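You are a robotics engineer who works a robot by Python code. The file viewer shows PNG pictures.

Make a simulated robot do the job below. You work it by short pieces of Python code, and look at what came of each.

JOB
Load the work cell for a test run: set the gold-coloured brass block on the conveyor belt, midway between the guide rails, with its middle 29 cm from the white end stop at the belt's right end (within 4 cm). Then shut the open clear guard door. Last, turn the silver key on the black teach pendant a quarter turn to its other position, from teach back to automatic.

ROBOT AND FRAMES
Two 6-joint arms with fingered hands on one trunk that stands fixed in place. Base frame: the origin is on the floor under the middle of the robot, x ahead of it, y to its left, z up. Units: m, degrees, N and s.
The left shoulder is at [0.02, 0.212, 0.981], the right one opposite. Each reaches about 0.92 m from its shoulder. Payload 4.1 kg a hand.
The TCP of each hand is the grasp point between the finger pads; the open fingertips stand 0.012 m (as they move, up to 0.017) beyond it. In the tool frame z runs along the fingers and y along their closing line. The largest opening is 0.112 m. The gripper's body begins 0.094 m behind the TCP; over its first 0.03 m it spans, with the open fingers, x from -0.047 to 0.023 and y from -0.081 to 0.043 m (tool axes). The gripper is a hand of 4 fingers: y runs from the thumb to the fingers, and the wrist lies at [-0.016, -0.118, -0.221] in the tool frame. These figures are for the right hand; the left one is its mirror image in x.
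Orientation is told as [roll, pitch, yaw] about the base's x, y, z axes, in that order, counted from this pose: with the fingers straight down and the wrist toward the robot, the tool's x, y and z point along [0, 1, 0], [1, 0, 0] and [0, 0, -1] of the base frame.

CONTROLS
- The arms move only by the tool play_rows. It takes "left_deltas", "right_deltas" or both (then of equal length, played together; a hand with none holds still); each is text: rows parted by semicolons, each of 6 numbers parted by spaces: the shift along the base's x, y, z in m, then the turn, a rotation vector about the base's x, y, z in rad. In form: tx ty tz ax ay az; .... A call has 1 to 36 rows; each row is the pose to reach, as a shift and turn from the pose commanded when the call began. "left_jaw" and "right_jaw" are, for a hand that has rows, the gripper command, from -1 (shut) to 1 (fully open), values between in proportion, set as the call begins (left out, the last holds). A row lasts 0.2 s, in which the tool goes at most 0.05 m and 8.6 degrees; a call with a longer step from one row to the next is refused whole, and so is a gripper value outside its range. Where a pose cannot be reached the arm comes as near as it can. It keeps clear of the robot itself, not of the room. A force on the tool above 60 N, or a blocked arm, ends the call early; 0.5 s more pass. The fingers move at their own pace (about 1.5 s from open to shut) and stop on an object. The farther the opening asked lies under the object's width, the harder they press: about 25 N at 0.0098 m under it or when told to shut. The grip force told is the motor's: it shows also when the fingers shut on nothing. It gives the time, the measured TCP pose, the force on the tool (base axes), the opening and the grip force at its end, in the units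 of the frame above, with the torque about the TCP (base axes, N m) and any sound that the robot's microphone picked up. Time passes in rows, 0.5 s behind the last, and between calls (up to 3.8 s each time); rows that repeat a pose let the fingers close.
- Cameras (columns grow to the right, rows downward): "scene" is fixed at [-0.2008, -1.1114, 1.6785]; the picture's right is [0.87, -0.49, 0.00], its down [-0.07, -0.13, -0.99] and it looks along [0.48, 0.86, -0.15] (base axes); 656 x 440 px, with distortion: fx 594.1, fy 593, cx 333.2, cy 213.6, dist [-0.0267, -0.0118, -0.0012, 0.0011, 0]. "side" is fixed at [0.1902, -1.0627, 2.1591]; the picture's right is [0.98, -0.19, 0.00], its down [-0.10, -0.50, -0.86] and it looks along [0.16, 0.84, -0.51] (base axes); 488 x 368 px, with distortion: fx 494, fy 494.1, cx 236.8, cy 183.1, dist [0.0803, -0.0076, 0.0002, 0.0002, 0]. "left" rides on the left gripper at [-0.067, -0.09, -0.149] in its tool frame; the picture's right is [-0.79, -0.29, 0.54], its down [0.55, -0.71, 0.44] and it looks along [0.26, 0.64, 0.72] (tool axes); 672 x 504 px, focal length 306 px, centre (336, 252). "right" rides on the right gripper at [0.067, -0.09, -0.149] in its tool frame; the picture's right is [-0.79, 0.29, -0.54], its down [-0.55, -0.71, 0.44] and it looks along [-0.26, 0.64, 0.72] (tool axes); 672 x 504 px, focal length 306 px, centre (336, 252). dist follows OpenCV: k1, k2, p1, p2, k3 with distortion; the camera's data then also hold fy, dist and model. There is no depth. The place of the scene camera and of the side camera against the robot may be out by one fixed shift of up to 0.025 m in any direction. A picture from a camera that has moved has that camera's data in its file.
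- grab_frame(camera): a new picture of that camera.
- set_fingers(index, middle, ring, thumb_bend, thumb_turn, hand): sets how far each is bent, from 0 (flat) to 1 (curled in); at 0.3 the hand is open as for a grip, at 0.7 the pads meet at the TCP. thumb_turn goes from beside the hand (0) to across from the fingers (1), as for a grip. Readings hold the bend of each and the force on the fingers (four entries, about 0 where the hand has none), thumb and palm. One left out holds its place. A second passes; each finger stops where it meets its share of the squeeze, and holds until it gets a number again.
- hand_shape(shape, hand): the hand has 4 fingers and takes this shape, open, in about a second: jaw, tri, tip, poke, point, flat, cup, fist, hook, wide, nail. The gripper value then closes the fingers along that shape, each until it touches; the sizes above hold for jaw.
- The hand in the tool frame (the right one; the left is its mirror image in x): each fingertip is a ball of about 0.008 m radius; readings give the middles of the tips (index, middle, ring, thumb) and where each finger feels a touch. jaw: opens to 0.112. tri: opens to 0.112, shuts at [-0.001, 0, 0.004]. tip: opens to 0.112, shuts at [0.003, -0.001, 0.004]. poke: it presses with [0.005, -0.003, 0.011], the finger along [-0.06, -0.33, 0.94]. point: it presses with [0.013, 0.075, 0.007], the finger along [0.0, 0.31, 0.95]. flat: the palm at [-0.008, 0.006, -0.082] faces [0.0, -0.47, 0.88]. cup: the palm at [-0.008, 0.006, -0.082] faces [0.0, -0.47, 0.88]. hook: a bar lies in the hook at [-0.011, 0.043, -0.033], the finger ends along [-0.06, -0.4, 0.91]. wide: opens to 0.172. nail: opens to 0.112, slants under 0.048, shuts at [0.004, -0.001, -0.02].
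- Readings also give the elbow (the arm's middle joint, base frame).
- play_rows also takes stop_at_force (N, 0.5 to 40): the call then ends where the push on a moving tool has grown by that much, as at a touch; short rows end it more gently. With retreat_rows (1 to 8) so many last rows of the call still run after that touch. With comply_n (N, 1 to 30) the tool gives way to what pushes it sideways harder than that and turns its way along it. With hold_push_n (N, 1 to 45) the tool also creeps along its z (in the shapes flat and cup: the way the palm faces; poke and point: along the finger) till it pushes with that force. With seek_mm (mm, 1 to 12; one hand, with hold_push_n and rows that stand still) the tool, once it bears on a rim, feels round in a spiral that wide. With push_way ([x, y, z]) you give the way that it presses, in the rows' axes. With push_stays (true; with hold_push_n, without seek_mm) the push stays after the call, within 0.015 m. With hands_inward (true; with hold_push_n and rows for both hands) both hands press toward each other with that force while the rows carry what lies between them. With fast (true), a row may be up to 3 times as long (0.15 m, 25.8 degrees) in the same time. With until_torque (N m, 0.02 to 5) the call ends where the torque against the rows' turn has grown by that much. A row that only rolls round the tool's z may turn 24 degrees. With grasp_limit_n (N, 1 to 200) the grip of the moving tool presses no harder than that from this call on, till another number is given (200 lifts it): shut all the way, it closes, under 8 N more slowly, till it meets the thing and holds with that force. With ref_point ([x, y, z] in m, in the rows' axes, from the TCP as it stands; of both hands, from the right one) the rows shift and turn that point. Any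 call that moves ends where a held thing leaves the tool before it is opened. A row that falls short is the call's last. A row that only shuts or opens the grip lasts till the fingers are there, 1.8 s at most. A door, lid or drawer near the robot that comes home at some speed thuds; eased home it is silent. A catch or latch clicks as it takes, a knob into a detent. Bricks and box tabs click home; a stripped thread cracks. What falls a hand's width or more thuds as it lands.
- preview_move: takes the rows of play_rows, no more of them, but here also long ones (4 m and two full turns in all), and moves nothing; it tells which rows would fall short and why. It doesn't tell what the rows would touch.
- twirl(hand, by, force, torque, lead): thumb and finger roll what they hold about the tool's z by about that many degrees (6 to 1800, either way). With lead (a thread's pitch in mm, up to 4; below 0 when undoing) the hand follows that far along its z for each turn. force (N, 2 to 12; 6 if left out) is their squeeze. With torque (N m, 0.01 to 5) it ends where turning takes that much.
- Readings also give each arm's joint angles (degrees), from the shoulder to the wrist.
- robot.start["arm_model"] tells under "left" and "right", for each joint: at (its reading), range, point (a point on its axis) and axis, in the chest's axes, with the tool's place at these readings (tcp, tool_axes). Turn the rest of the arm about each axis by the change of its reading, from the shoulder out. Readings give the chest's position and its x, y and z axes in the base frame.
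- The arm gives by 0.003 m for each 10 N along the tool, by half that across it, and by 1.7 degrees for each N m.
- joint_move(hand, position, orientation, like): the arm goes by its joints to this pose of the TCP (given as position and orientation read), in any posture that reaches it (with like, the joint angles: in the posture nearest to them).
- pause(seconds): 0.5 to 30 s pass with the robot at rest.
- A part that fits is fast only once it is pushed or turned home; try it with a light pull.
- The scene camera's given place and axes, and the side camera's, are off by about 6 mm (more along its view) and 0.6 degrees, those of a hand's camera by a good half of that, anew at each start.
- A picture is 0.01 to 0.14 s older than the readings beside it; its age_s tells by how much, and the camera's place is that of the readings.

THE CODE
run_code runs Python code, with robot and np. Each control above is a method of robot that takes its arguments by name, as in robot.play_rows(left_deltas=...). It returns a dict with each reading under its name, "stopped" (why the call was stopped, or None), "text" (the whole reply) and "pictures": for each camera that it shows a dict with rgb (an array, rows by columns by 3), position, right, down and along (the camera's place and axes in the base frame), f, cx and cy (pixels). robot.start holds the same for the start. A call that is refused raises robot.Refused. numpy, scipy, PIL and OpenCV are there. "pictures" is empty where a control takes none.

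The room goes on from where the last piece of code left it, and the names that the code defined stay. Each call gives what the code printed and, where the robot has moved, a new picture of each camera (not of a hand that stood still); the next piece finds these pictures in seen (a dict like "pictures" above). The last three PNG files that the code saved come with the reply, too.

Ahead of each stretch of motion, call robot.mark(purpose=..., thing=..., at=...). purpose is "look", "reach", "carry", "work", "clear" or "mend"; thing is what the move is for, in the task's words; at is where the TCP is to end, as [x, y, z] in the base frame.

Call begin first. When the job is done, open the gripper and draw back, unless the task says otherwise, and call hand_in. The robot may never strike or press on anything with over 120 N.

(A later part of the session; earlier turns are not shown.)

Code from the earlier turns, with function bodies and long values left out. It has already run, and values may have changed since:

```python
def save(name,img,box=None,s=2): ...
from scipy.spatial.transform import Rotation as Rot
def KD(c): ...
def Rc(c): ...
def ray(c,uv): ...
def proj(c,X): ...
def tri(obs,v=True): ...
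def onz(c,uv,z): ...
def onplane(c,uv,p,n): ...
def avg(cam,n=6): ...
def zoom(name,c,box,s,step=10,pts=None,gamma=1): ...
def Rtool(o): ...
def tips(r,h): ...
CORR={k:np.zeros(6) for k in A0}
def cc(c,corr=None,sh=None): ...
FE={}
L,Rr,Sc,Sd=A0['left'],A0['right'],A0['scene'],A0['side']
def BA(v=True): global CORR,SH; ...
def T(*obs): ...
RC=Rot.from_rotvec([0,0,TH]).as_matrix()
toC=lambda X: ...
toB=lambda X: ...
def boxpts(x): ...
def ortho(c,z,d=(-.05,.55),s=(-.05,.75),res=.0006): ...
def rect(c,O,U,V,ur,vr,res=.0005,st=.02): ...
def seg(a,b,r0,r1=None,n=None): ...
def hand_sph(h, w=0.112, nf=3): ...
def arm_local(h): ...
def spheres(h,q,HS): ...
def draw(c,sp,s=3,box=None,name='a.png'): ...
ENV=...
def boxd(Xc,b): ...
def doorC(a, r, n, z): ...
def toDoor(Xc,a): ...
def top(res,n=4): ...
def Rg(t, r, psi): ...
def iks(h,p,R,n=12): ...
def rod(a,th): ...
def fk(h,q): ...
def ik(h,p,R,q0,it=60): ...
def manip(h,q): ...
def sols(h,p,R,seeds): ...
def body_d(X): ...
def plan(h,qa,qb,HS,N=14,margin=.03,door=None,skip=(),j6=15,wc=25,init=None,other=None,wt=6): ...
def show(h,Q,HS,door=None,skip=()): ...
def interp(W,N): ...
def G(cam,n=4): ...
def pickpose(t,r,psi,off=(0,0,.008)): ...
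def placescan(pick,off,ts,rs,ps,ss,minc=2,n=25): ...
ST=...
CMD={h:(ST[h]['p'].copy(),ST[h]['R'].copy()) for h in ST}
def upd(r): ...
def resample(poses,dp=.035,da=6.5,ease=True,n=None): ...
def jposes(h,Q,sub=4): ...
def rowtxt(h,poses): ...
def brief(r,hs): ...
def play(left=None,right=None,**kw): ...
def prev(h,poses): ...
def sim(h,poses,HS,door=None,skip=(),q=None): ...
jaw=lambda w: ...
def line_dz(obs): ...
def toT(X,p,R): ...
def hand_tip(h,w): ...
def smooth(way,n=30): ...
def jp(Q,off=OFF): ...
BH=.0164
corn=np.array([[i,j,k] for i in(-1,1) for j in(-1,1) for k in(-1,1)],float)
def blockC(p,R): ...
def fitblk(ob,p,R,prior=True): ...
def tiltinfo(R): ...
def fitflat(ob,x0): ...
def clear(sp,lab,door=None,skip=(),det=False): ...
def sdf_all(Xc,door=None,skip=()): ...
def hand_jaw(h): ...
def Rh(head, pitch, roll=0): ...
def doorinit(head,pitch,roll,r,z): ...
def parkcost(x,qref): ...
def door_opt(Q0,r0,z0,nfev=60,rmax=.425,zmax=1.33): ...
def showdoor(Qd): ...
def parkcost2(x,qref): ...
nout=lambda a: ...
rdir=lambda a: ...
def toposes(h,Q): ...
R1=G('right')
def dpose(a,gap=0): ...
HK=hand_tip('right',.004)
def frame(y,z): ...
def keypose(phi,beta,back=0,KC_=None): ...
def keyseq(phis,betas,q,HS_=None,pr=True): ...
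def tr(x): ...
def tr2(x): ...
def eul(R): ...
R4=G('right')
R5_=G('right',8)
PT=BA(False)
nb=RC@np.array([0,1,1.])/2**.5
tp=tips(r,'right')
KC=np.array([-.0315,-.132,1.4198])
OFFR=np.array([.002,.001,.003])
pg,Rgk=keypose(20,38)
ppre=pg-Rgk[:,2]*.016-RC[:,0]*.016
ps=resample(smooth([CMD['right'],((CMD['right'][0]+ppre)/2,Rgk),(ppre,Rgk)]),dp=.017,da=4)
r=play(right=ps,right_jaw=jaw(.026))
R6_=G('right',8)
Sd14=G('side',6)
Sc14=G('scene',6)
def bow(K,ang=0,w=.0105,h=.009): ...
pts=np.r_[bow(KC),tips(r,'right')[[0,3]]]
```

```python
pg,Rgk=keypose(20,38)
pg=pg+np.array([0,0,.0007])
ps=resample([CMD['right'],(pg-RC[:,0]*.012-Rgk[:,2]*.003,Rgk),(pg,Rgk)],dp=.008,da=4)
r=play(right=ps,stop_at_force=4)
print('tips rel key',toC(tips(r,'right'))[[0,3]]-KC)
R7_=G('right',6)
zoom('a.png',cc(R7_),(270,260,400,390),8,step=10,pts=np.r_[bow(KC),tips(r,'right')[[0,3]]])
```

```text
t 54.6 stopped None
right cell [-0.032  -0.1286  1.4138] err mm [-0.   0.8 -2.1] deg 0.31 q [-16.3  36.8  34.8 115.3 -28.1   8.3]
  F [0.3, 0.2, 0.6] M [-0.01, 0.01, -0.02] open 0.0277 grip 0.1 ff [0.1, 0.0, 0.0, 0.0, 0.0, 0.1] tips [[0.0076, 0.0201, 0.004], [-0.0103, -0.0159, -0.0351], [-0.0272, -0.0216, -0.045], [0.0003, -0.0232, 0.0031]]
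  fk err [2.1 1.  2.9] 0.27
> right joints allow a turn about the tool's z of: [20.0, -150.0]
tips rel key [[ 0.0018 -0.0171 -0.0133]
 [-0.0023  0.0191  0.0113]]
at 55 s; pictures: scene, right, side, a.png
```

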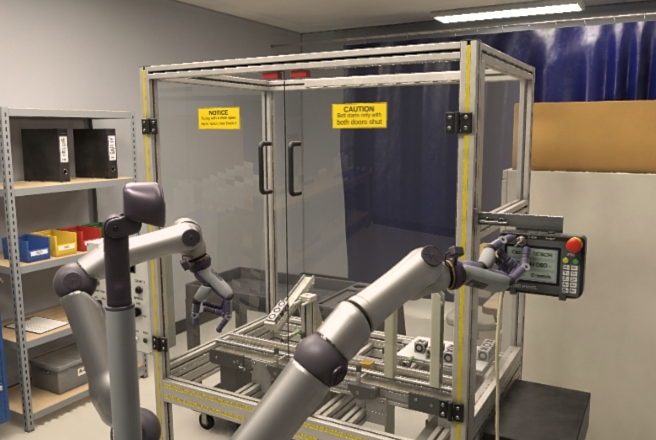

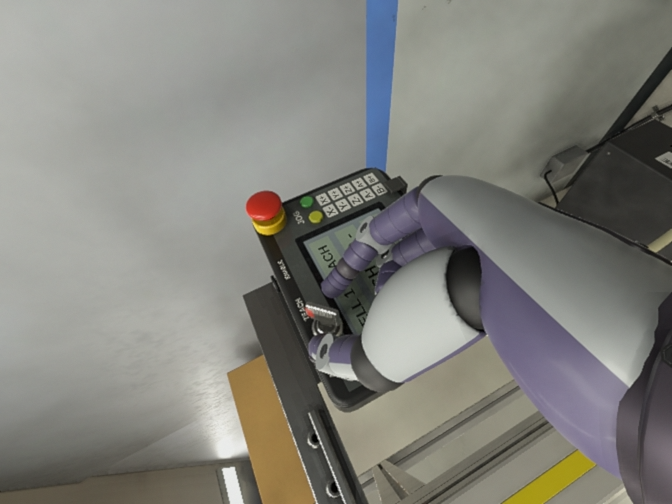

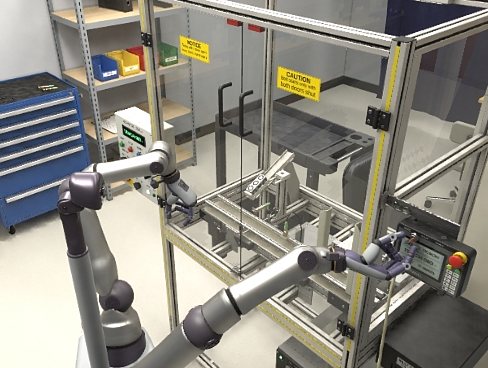

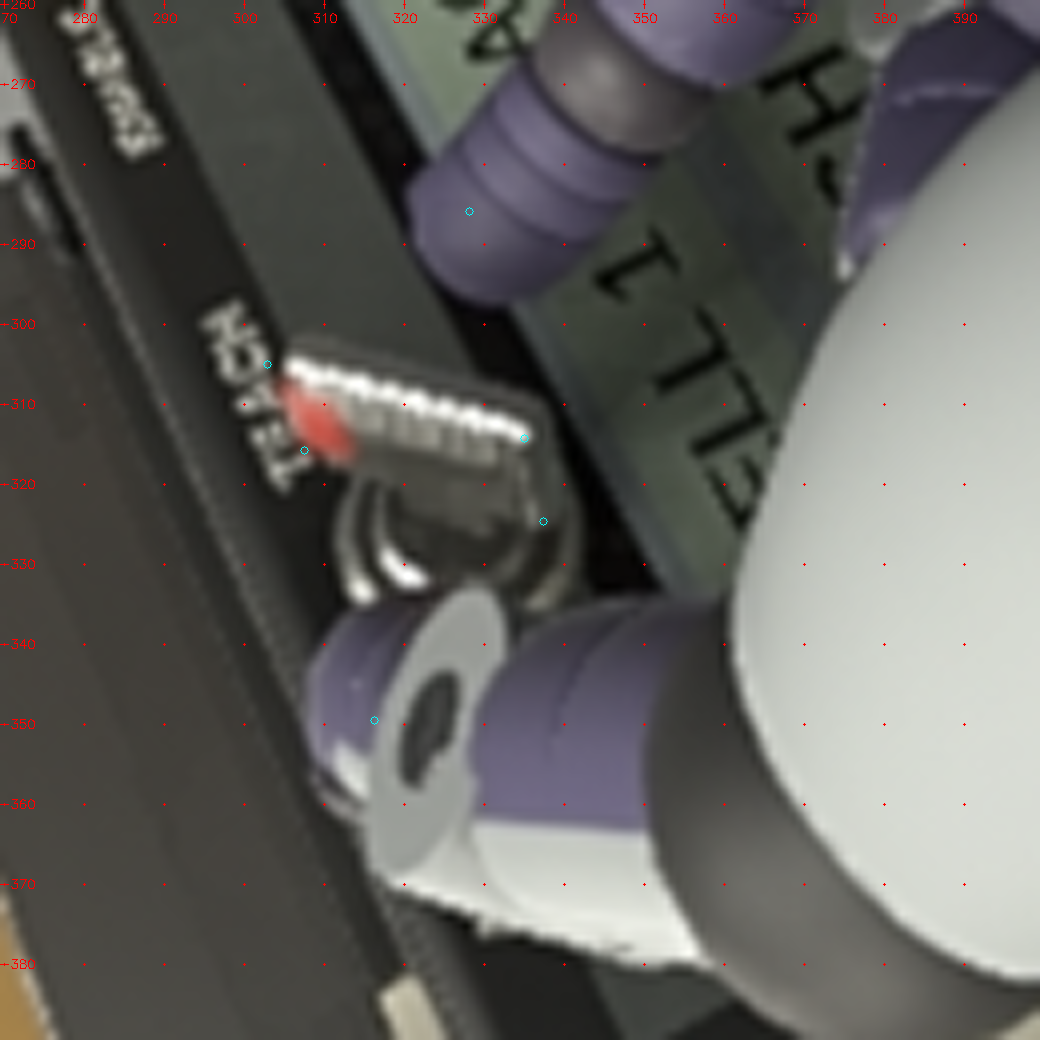

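```python
pc=CMD['right'][0]+RC@[0,-.0008,.0008]
r=play(right=[(pc,Rgk)]*4,right_jaw=-1,grasp_limit_n=16)
print('tips rel key',toC(tips(r,'right'))[[0,3]]-KC)
R8_=G('right',6)
zoom('a.png',cc(R8_),(270,260,400,390),8,step=10,pts=np.r_[bow(KC),tips(r,'right')[[0,3]]])
```

```text
t 55.9 stopped None
right cell [-0.0312 -0.1294  1.4142] err mm [ 0.7  1.3 -2.5] deg 0.51 q [-16.1  37.   34.2 116.1 -28.1   7.5]
  F [1.1, -0.4, -0.2] M [0.0, -0.01, -0.02] open 0.0027 grip 0.1 ff [0.7, 0.0, 0.1, 0.0, 0.1, 0.1] tips [[0.0071, 0.0069, 0.0047], [-0.0113, -0.0148, -0.0341], [-0.0272, -0.0216, -0.045], [0.0011, -0.0131, 0.0044]]
  fk err [ 1.7 -0.3  3.6] 0.09
> right_touch: [[0.0061, 0.002, 0.0064], -, -, -]
> right joints allow a turn about the tool's z of: [20.0, -150.0]
tips rel key [[ 0.0011 -0.0082 -0.004 ]
 [ 0.0008  0.0102  0.006 ]]
at 56 s; pictures: scene, right, side, a.png
```

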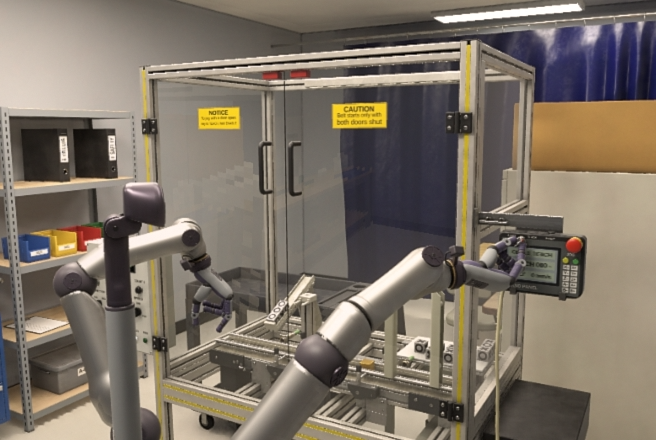

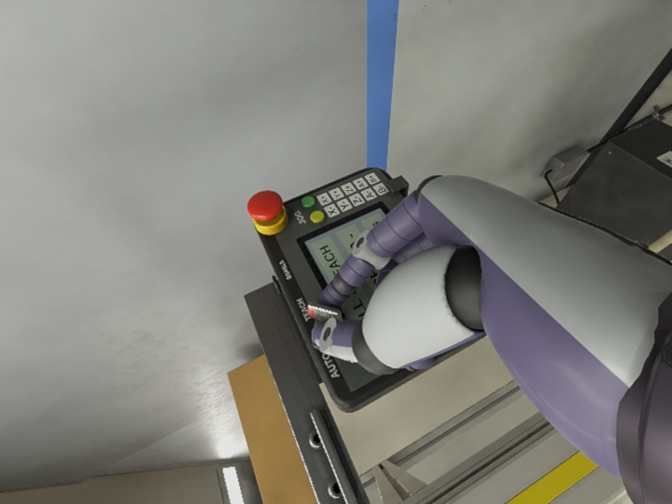

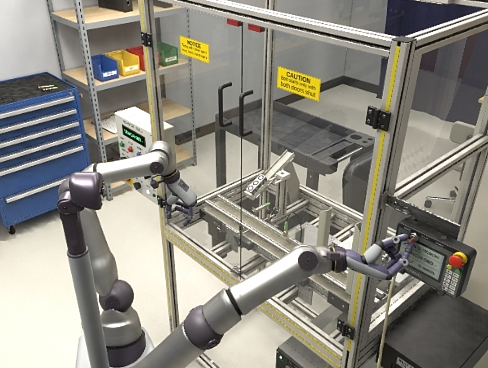

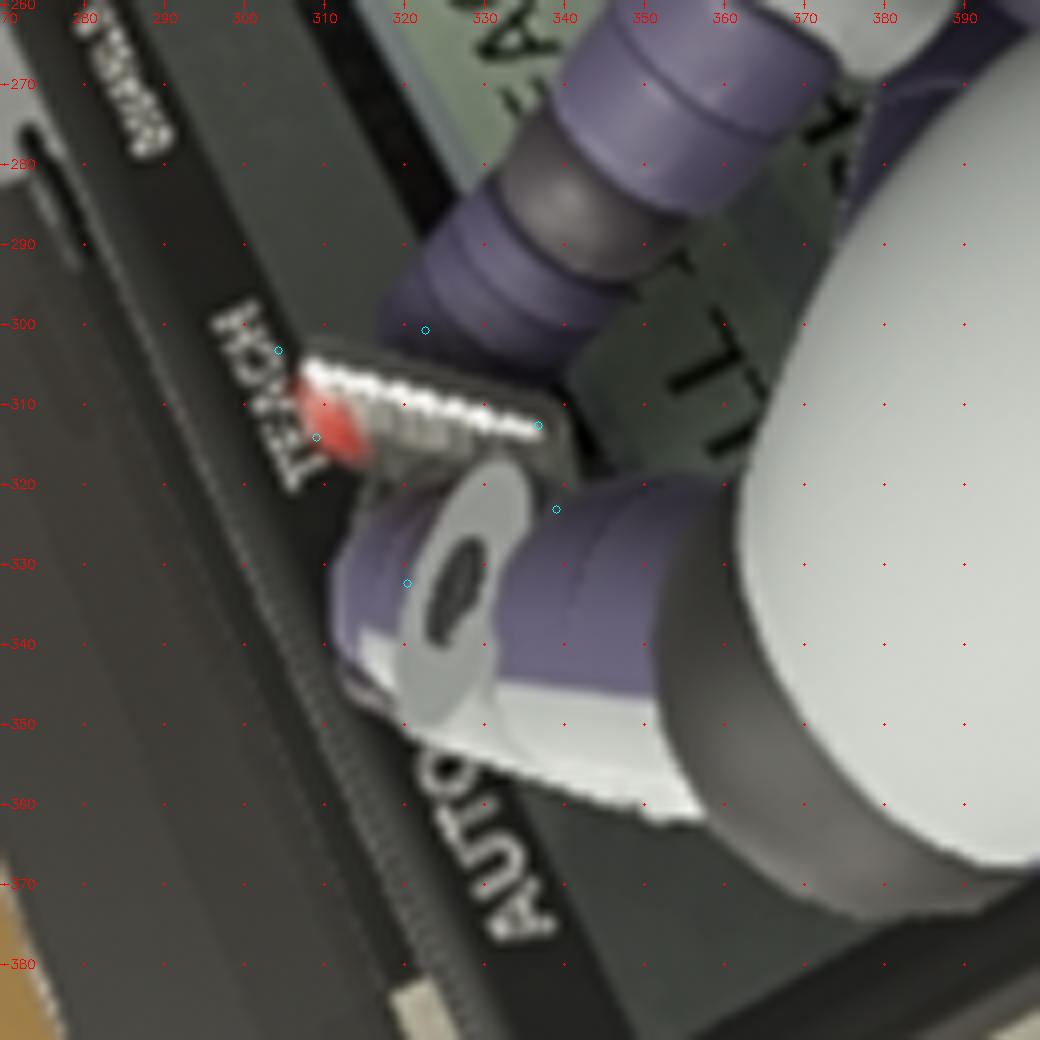

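```python
r=robot.pause(seconds=0.5);upd(r);brief(r,['right'])
print('tips rel key',toC(tips(r,'right'))[[0,3]]-KC)
R8_=G('right',6)
zoom('a.png',cc(R8_),(280,270,380,370),9,step=10,pts=np.r_[bow(KC),tips(r,'right')[[0,3]]])
```

```text
t 56.4 stopped None
right cell [-0.0311 -0.1295  1.4141] err mm [ 0.8  1.2 -2.6] deg 0.51 q [-16.1  37.1  34.2 116.2 -28.1   7.5]
  F [1.2, -1.4, -0.3] M [0.04, 0.05, 0.0] open 0.0 grip 15.6 ff [6.4, 0.0, 0.0, 0.0, 5.2, 0.1] tips [[0.0058, 0.0061, 0.0041], [-0.0113, -0.0146, -0.0349], [-0.0272, -0.0219, -0.0463], [0.001, -0.0093, 0.0035]]
  fk err [2.2 0.6 2.5] 0.2
> right_touch: [[0.0056, 0.0012, 0.0049], -, -, [0.0022, -0.0043, 0.0021]]
tips rel key [[ 0.0013 -0.0068 -0.0045]
 [ 0.0009  0.0076  0.0029]]
at 57 s; pictures: scene, side, a.png
```

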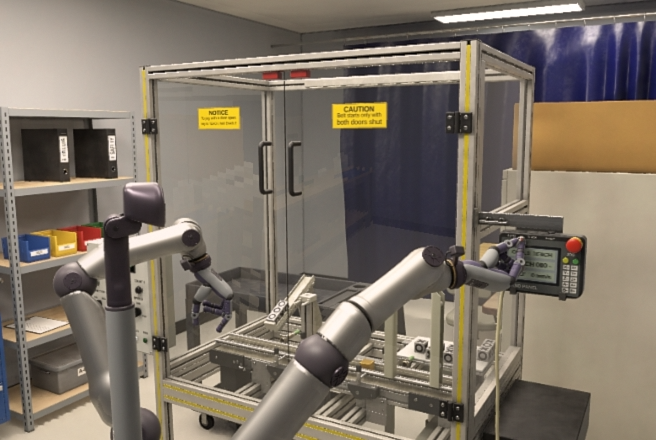

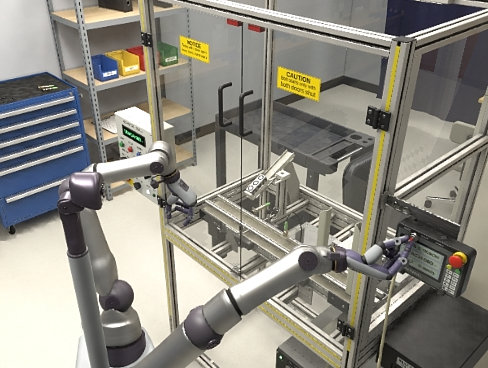

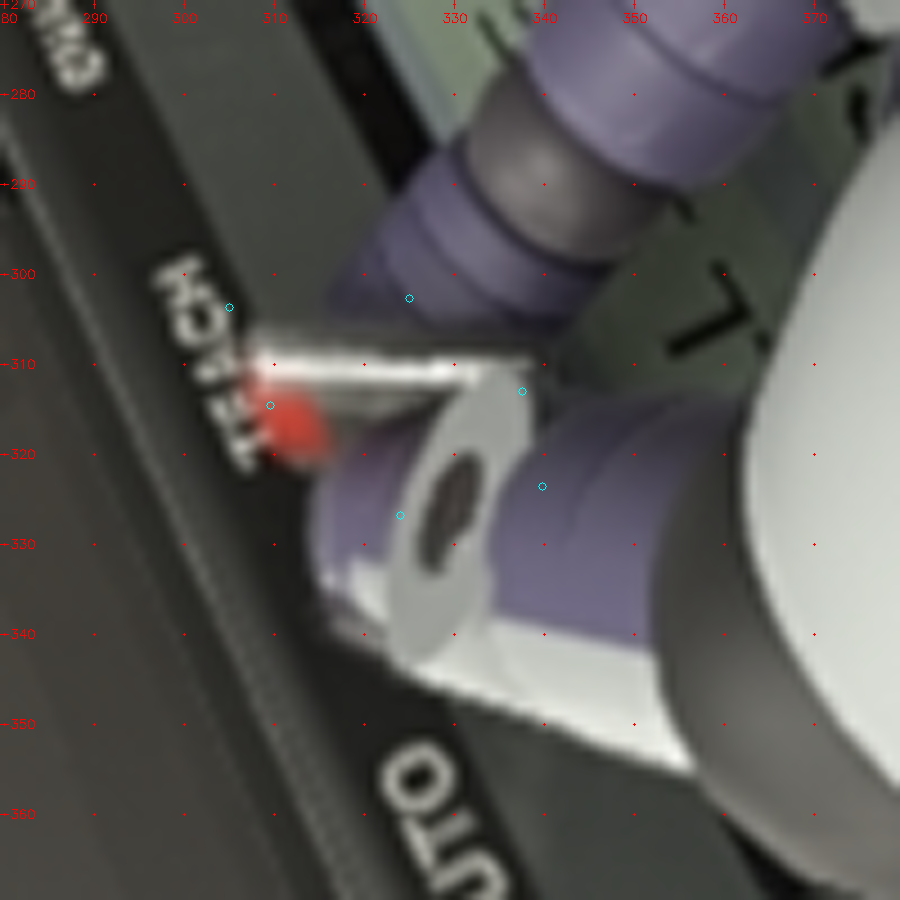

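```python
CMD['right']=(ST['right']['p'].copy(),ST['right']['R'].copy())
PK=np.array([.0034,-.0016,.0038]);piv=toB(KC+[.001,.0002,-.0004]);PK=(piv-CMD['right'][0])@CMD['right'][1];print(PK)
Rs0=keypose(20,38)[1];Rcur=CMD['right'][1].copy()
def turnpose(phi):
    b=np.interp(phi,[20,60,112],[38,38,23]);R=keypose(phi,b)[1]@Rs0.T@Rcur
    return piv-R@PK,R
phis=np.r_[22,25,28.5,32,35.5,39,42.5,46,50,54,58.5,63,68,73,78,83,87.5,91.5,95,97.5,99]
ps=[turnpose(x) for x in phis]
Qs=sim('right',[(a+OFFR,b) for a,b in ps[::2]],HK,0);prev('right',ps)
robot.mark(purpose='work',thing='silver key on the teach pendant',at=[float(x) for x in np.round(ps[-1][0],3)])
r=play(right=ps,until_torque=0.3)
print('tips rel key',toC(tips(r,'right'))[[0,3]]-KC)
R9_=G('right',6);Sc15=G('scene',6);Sd15=G('side',6)
zoom('a.png',cc(R9_),(260,250,400,390),8,step=10,pts=np.r_[bow(KC,90)])
zoom('b.png',cc(Sc15),(490,220,590,300),10,step=10,pts=bow(KC,90))
```

```text
[ 0.0038 -0.0017  0.004 ]
[-16  37  36 112 -27  10] [-0.029 -0.13   1.417] [ 0.033 -1.   ] [('barrel', 3, 'tip'), ('pend', 11, 'tip'), ('bracket', 52, 'tip')] body 241
[-16  36  39  99 -23  18] [-0.029 -0.131  1.417] [ 0.028 -1.   ] [('barrel', 3, 'tip'), ('pend', 11, 'tip'), ('bracket', 52, 'tip')] body 240
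[-17  36  42  80 -20  31] [-0.029 -0.131  1.417] [ 0.024 -1.   ] [('barrel', 3, 'tip'), ('pend', 11, 'tip'), ('bracket', 52, 'tip')] body 238
[-17  36  46  58 -21  48] [-0.029 -0.132  1.417] [ 0.024 -1.   ] [('barrel', 3, 'tip'), ('pend', 11, 'tip'), ('estop', 51, 'finger')] body 237
[-17  37  50  35 -24  65] [-0.029 -0.133  1.417] [ 0.03 -1.  ] [('barrel', 3, 'tip'), ('pend', 11, 'tip'), ('estop', 47, 'finger')] body 238
[-15  38  54  15 -28  79] [-0.029 -0.134  1.417] [ 0.043 -1.   ] [('barrel', 3, 'tip'), ('pend', 11, 'tip'), ('estop', 44, 'finger')] body 244
[-13  39  55   1 -31  84] [-0.029 -0.134  1.417] [ 0.05 -1.  ] [('barrel', 3, 'tip'), ('pend', 11, 'tip'), ('estop', 41, 'curl')] body 252
[-11  40  55 -12 -33  86] [-0.029 -0.135  1.418] [ 0.053 -1.   ] [('barrel', 3, 'tip'), ('pend', 11, 'tip'), ('estop', 36, 'curl')] body 260
[ -9  41  54 -22 -35  87] [-0.03  -0.136  1.418] [ 0.052 -1.   ] [('barrel', 3, 'tip'), ('pend', 11, 'tip'), ('estop', 28, 'curl')] body 269
[ -7  42  52 -30 -37  87] [-0.03  -0.136  1.419] [ 0.048 -1.   ] [('barrel', 3, 'tip'), ('pend', 11, 'tip'), ('estop', 23, 'curl')] body 275
[ -6  42  50 -34 -37  87] [-0.03  -0.137  1.419] [ 0.046 -1.   ] [('barrel', 3, 'tip'), ('pend', 11, 'tip'), ('estop', 22, 'curl')] body 279
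every row is in reach
right fingertips at the last pose, as now bent (base frame): [[0.764, -0.212, 1.426], [0.74, -0.234, 1.389], [0.732, -0.249, 1.365], [0.76, -0.206, 1.414]]
t 62.0 stopped None
right cell [-0.0319 -0.1367  1.4166] err mm [ 0.5 -0.1  0.3] deg 0.52 q [ -6.1  42.3  50.7 -33.1 -37.4  87. ]
  F [1.4, -2.0, -1.7] M [0.06, 0.0, 0.02] open 0.0002 grip 15.8 ff [16.0, 0.0, 0.1, 0.0, 15.0, 0.0] tips [[0.0058, 0.0054, 0.0041], [-0.0115, -0.0195, -0.0524], [-0.0279, -0.024, -0.0633], [-0.0005, -0.0082, 0.0025]]
  fk err [0.8 2.1 2.5] 0.07
> right_touch: [[0.0052, -0.0004, 0.0036], -, -, [0.0015, -0.0032, 0.0024]]
> right joints allow a turn about the tool's z of: [30.0, -20.0]
> heard: click
tips rel key [[ 0.0014 -0.005   0.0055]
 [ 0.0011  0.0026 -0.0074]]
at 62 s; pictures: scene, right, side, a.png, b.png
```

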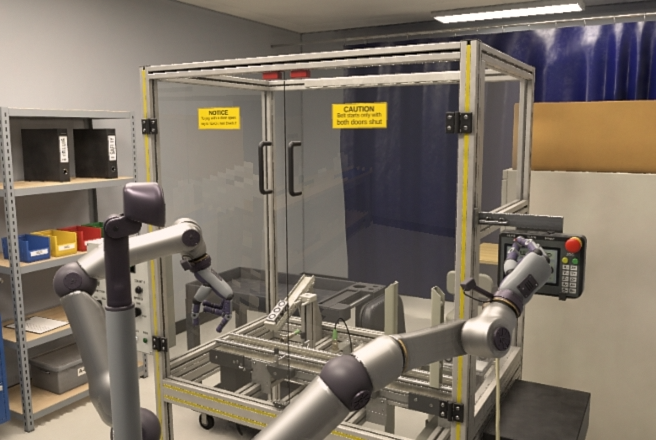

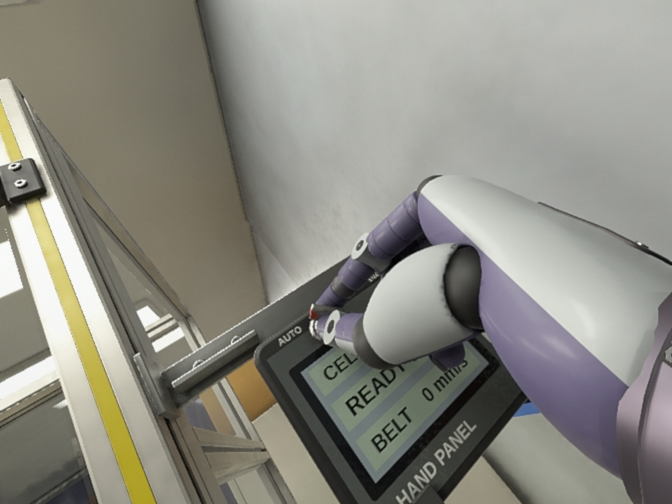

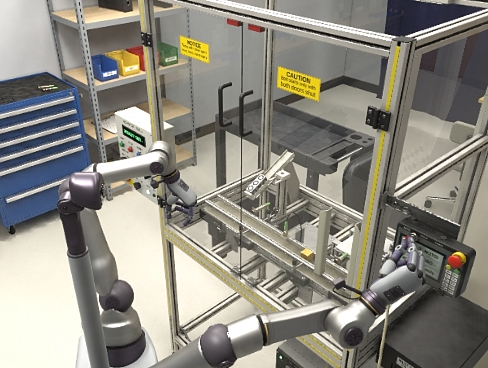

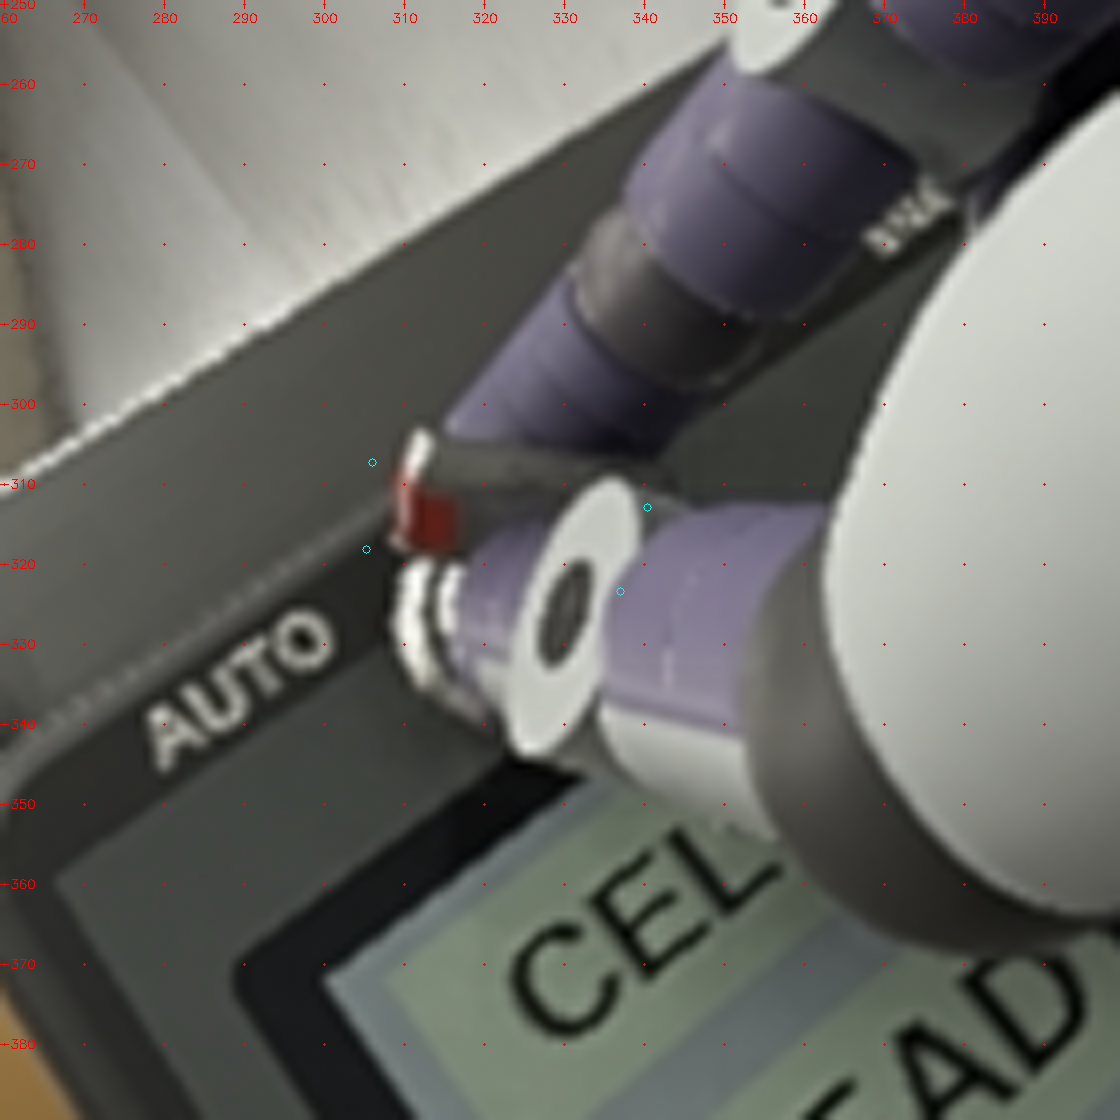

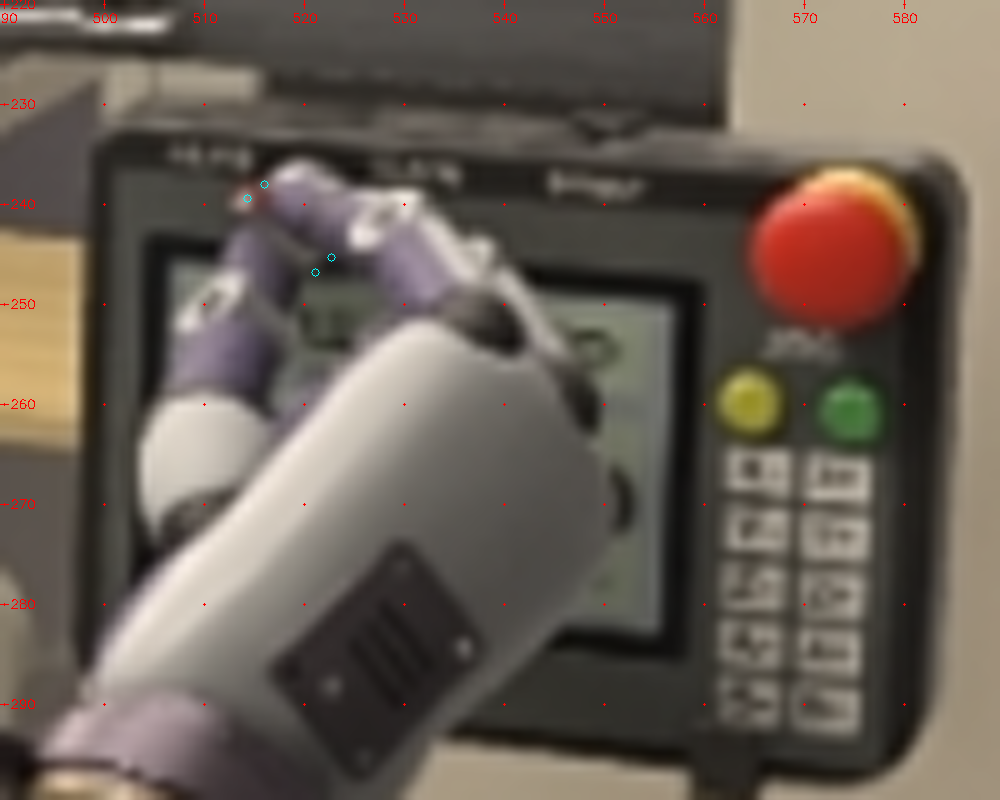

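```python
p0,R0c=CMD['right']
print(top(clear(*spheres('right',ST['right']['q'],hand_tip('right',.028)),door=0),4))
pend_=p0-RC[:,0]*.19+RC[:,1]*.02+np.array([0,0,-.06])
back=[(p0-RC[:,0]*x,R0c) for x in(.006,.018,.034)]
ps2=resample([back[-1],(p0-RC[:,0]*.09+np.array([0,0,-.012]),R0c),(pend_,R0c)],dp=.03)
Qs=sim('right',[(a+OFFR,b) for a,b in back],hand_tip('right',.028),0)
Qs=sim('right',[(a+OFFR,b) for a,b in ps2],hand_tip('right',.112),0,q=Qs[-1])
print(top(clear(*spheres('left',ST['left']['q'],hand_tip('left',.112)),door=0),2))
prev('right',back+ps2)
robot.mark(purpose='clear',thing='silver key on the teach pendant',at=[float(x) for x in np.round(pend_,3)])
r=play(right=[CMD['right']]*3,right_jaw=jaw(.028))
R10=G('right',4)
zoom('a.png',cc(R10),(260,250,400,390),7,step=10,pts=np.r_[bow(KC,90)])
```

```text
[('barrel', 6, 'tip'), ('pend', 10, 'tip'), ('estop', 23, 'curl'), ('bracket', 48, 'tip')]
[ -6  41  53 -33 -38  87] [-0.036 -0.137  1.419] [ 0.048 -1.   ] [('barrel', 11, 'tip'), ('pend', 16, 'tip'), ('estop', 25, 'curl')] body 277
[ -5  39  57 -32 -40  86] [-0.048 -0.137  1.419] [ 0.052 -1.   ] [('barrel', 22, 'tip'), ('pend', 28, 'tip'), ('estop', 31, 'curl')] body 275
[ -5  35  62 -32 -42  85] [-0.064 -0.137  1.419] [ 0.056 -1.   ] [('barrel', 37, 'tip'), ('estop', 43, 'curl'), ('pend', 44, 'tip')] body 272
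[ -4  34  65 -32 -43  84] [-0.073 -0.137  1.417] [ 0.059 -1.   ] [('estop', 49, 'tip'), ('pend', 54, 'tip'), ('barrel', 64, 'tip')] body 270
[ -3  30  71 -31 -46  84] [-0.094 -0.137  1.413] [ 0.063 -1.   ] [('estop', 60, 'tip'), ('pend', 72, 'tip'), ('barrel', 78, 'tip')] body 267
[ -1  26  78 -32 -50  83] [-0.12  -0.137  1.407] [ 0.068 -1.   ] [('estop', 81, 'tip'), ('pend', 98, 'tip'), ('barrel', 99, 'tip')] body 264
[  0  23  86 -31 -54  82] [-0.145 -0.132  1.395] [ 0.073 -1.   ] [('estop', 104, 'tip'), ('barrel', 119, 'tip'), ('pend', 122, 'tip')] body 260
[  2  19  93 -32 -58  82] [-0.169 -0.127  1.384] [ 0.077 -1.   ] [('estop', 129, 'tip'), ('barrel', 141, 'tip'), ('pend', 146, 'tip')] body 257
[  4  16  99 -32 -61  81] [-0.193 -0.122  1.372] [ 0.08 -1.  ] [('estop', 153, 'tip'), ('barrel', 164, 'tip'), ('pend', 170, 'tip')] body 254
[  5  14 104 -33 -64  81] [-0.211 -0.118  1.363] [ 0.082 -1.   ] [('estop', 171, 'tip'), ('barrel', 182, 'tip'), ('pend', 189, 'tip')] body 252
[  6  13 106 -33 -65  81] [-0.22  -0.117  1.359] [ 0.083 -1.   ] [('estop', 180, 'tip'), ('barrel', 190, 'tip'), ('pend', 197, 'tip')] body 251
[('Ldoor', 90, 'palm'), ('Rdoor', 144, 'palm')]
every row is in reach
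right fingertips at the last pose, as now bent (base frame): [[0.593, -0.297, 1.366], [0.558, -0.327, 1.322], [0.56, -0.335, 1.303], [0.589, -0.29, 1.354]]
t 63.7 stopped None
right cell [-0.0323 -0.1367  1.4176] err mm [ 0.1 -0.3  1.3] deg 0.45 q [ -6.2  42.2  50.8 -32.9 -37.5  86.7]
  F [-0.3, -1.0, -0.2] M [-0.02, 0.02, -0.01] open 0.0282 grip 0.0 ff [0.0, 0.0, 0.0, 0.0, 0.0, 0.0] tips [[0.0077, 0.021, 0.0047], [-0.0108, -0.0157, -0.0351], [-0.0277, -0.021, -0.0456], [0.0005, -0.0215, 0.0029]]
  fk err [0.4 2.9 2.6] 0.1
> right joints allow a turn about the tool's z of: [30.0, -20.0]
at 64 s; pictures: scene, right, side, a.png
```

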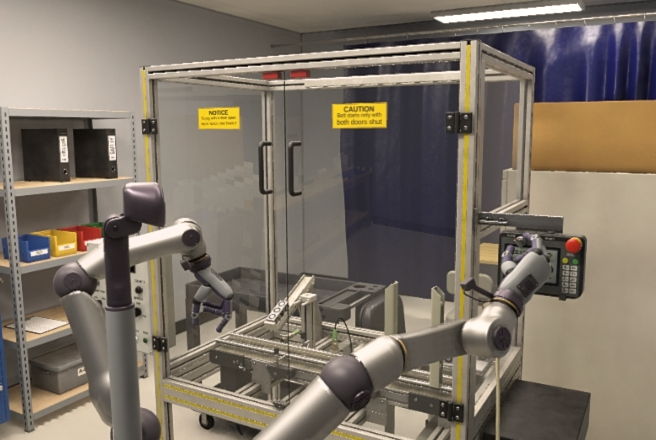

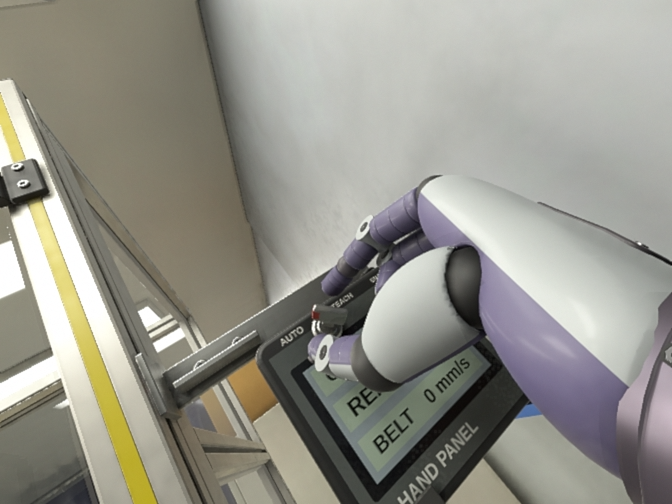

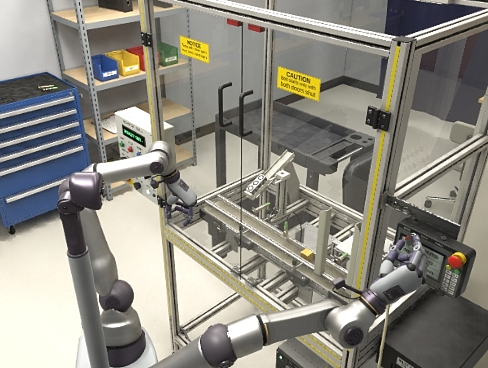

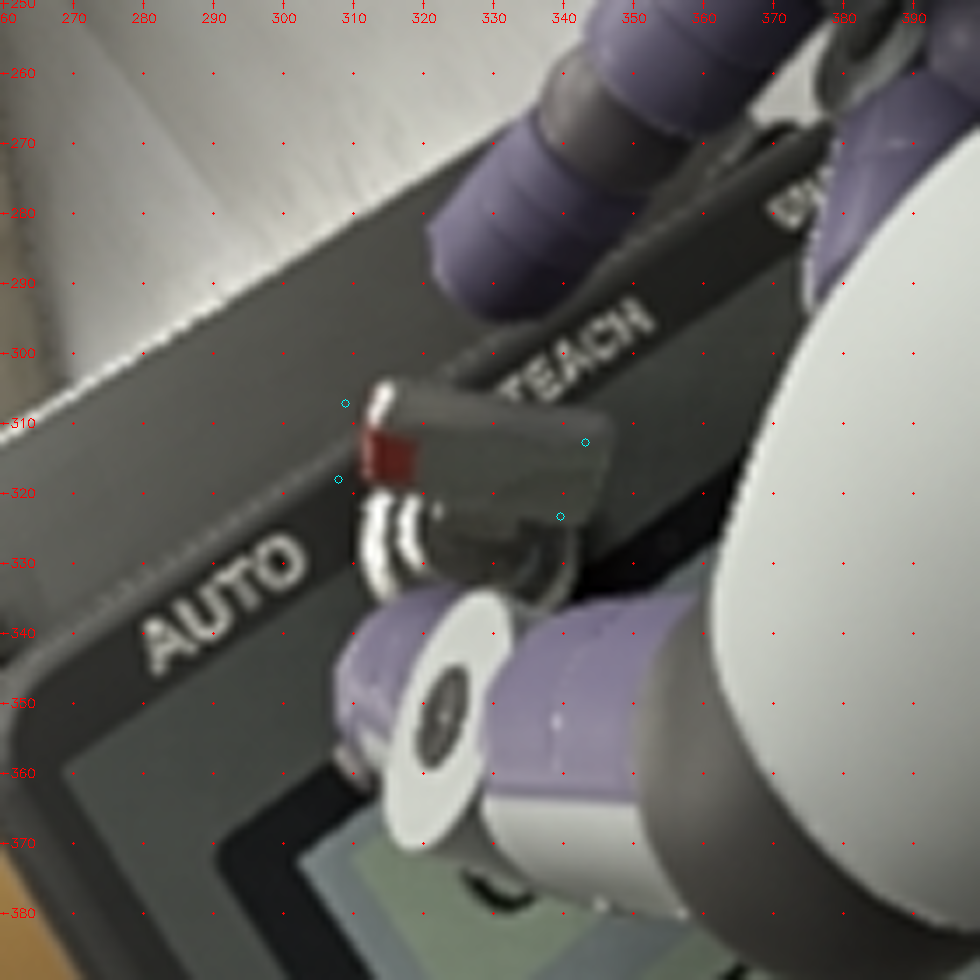

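```python
ps=resample([CMD['right'],(p0-RC[:,0]*.04,R0c),(p0-RC[:,0]*.09+np.array([0,0,-.012]),R0c),(pend_,R0c)],dp=.026)
r=play(right=ps,left=[CMD['left']]*len(ps),right_jaw=1,left_jaw=1)
R11=G('right',4);Sc16=G('scene',6);Sd16=G('side',6);L12=G('left',4)
zoom('a.png',cc(Sc16),(490,220,590,300),10,step=10,pts=bow(KC,90))
zoom('b.png',cc(L12),(130,0,360,180),5.5,step=20,pts=toB(np.array([.212,.343,.9575])+corn*BH))
a=Sd['rgb'];b=Sd16['rgb'];save('c.png',np.concatenate([a[150:330,190:400],b[150:330,190:400]],1),s=3.6)
```

```text
t 66.1 stopped None
left cell [-0.16    0.6312  1.1575] err mm [ 0.4 -1.2 -1.7] deg 0.34 q [-11.5 -20.3 101.7 -18.3  81.9 -11. ]
  F [0.0, 0.1, -0.3] M [-0.01, 0.02, 0.02] open 0.11 grip 0.1 ff [0.0, 0.1, 0.0, 0.1, 0.0, 0.0] tips [[-0.012, 0.0625, 0.0042], [0.0106, -0.0158, -0.0354], [0.0272, -0.0219, -0.0458], [0.0008, -0.064, 0.0022]]
  fk err [-1.2  0.8 -0.3] 0.16
right cell [-0.2243 -0.1161  1.3567] err mm [-1.9 -0.9  0.4] deg 0.5 q [  5.9  12.8 106.6 -32.7 -65.9  81.1]
  F [0.3, 0.9, 0.4] M [0.02, 0.02, 0.01] open 0.1073 grip 0.2 ff [0.1, 0.0, 0.1, 0.0, 0.1, 0.0] tips [[0.0116, 0.0628, 0.0046], [-0.0108, -0.0157, -0.0351], [-0.0277, -0.021, -0.0456], [-0.0001, -0.0641, 0.0018]]
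  fk err [0.1 2.1 1.6] 0.09
> left joints allow a turn about the tool's z of: [70.0, -100.0]
> right joints allow a turn about the tool's z of: [50.0, -100.0]
at 66 s; pictures: scene, right, left, side, a.png, b.png, c.png
```

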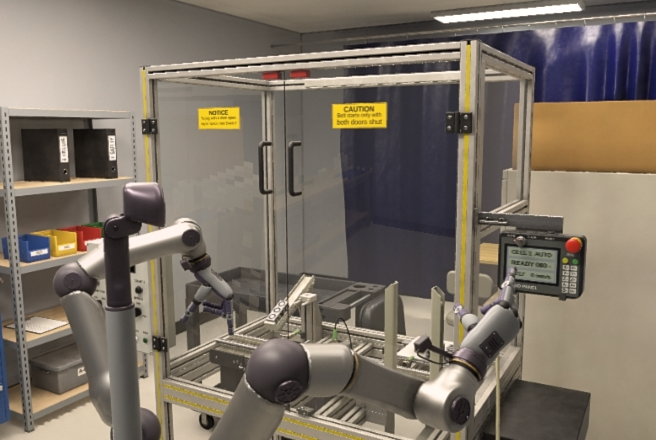

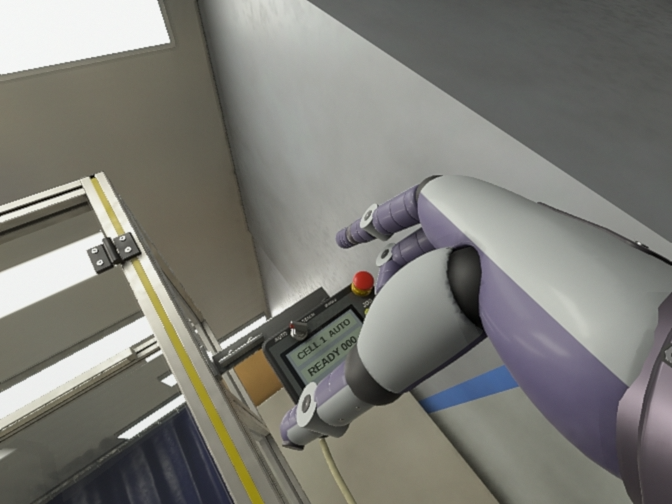

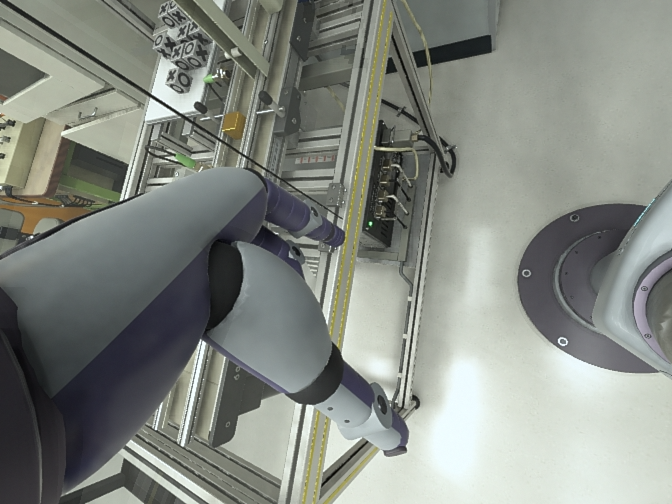

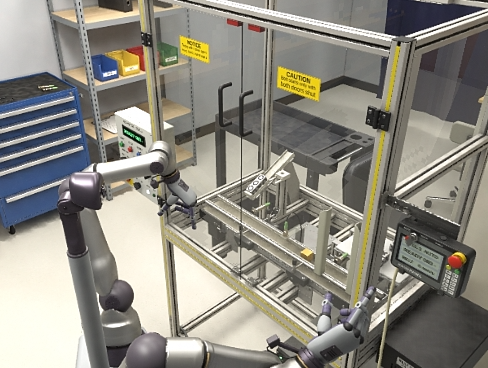

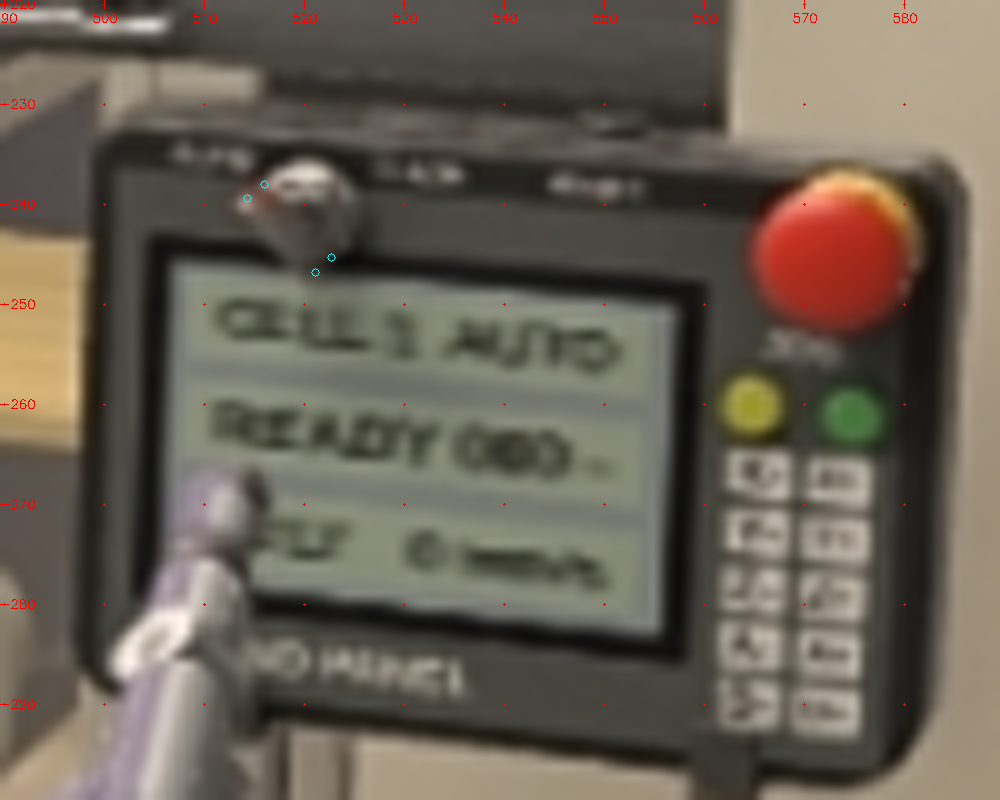

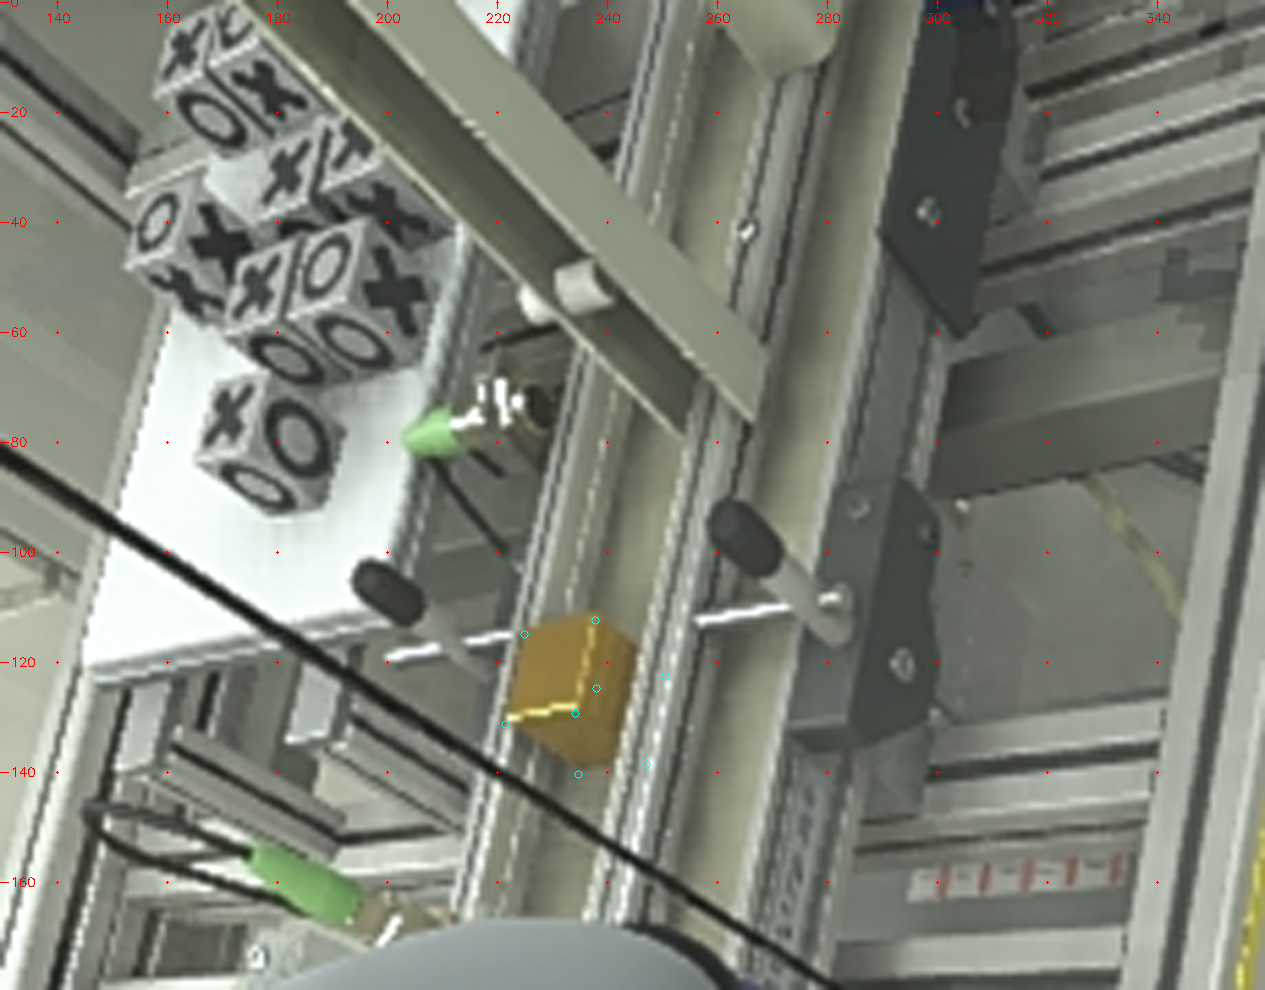

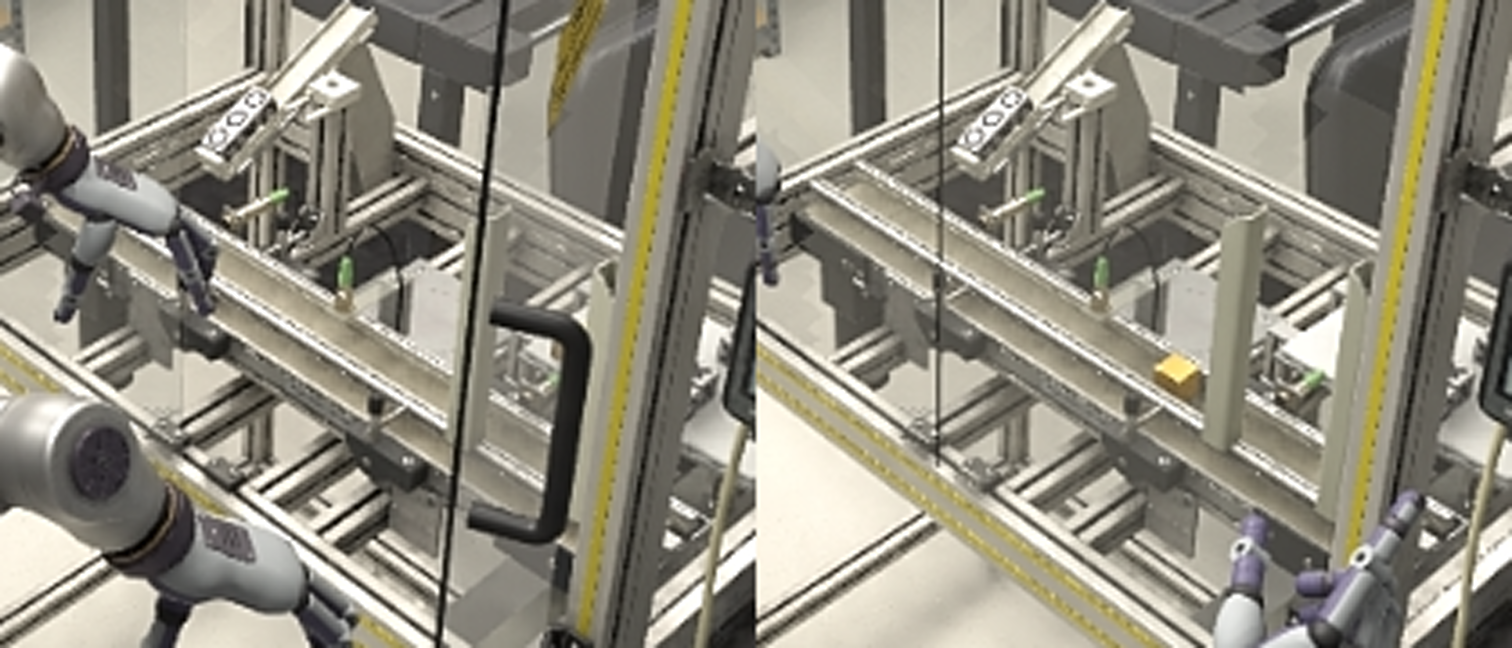

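Request:
hand_in()

```text
Handed in.
```

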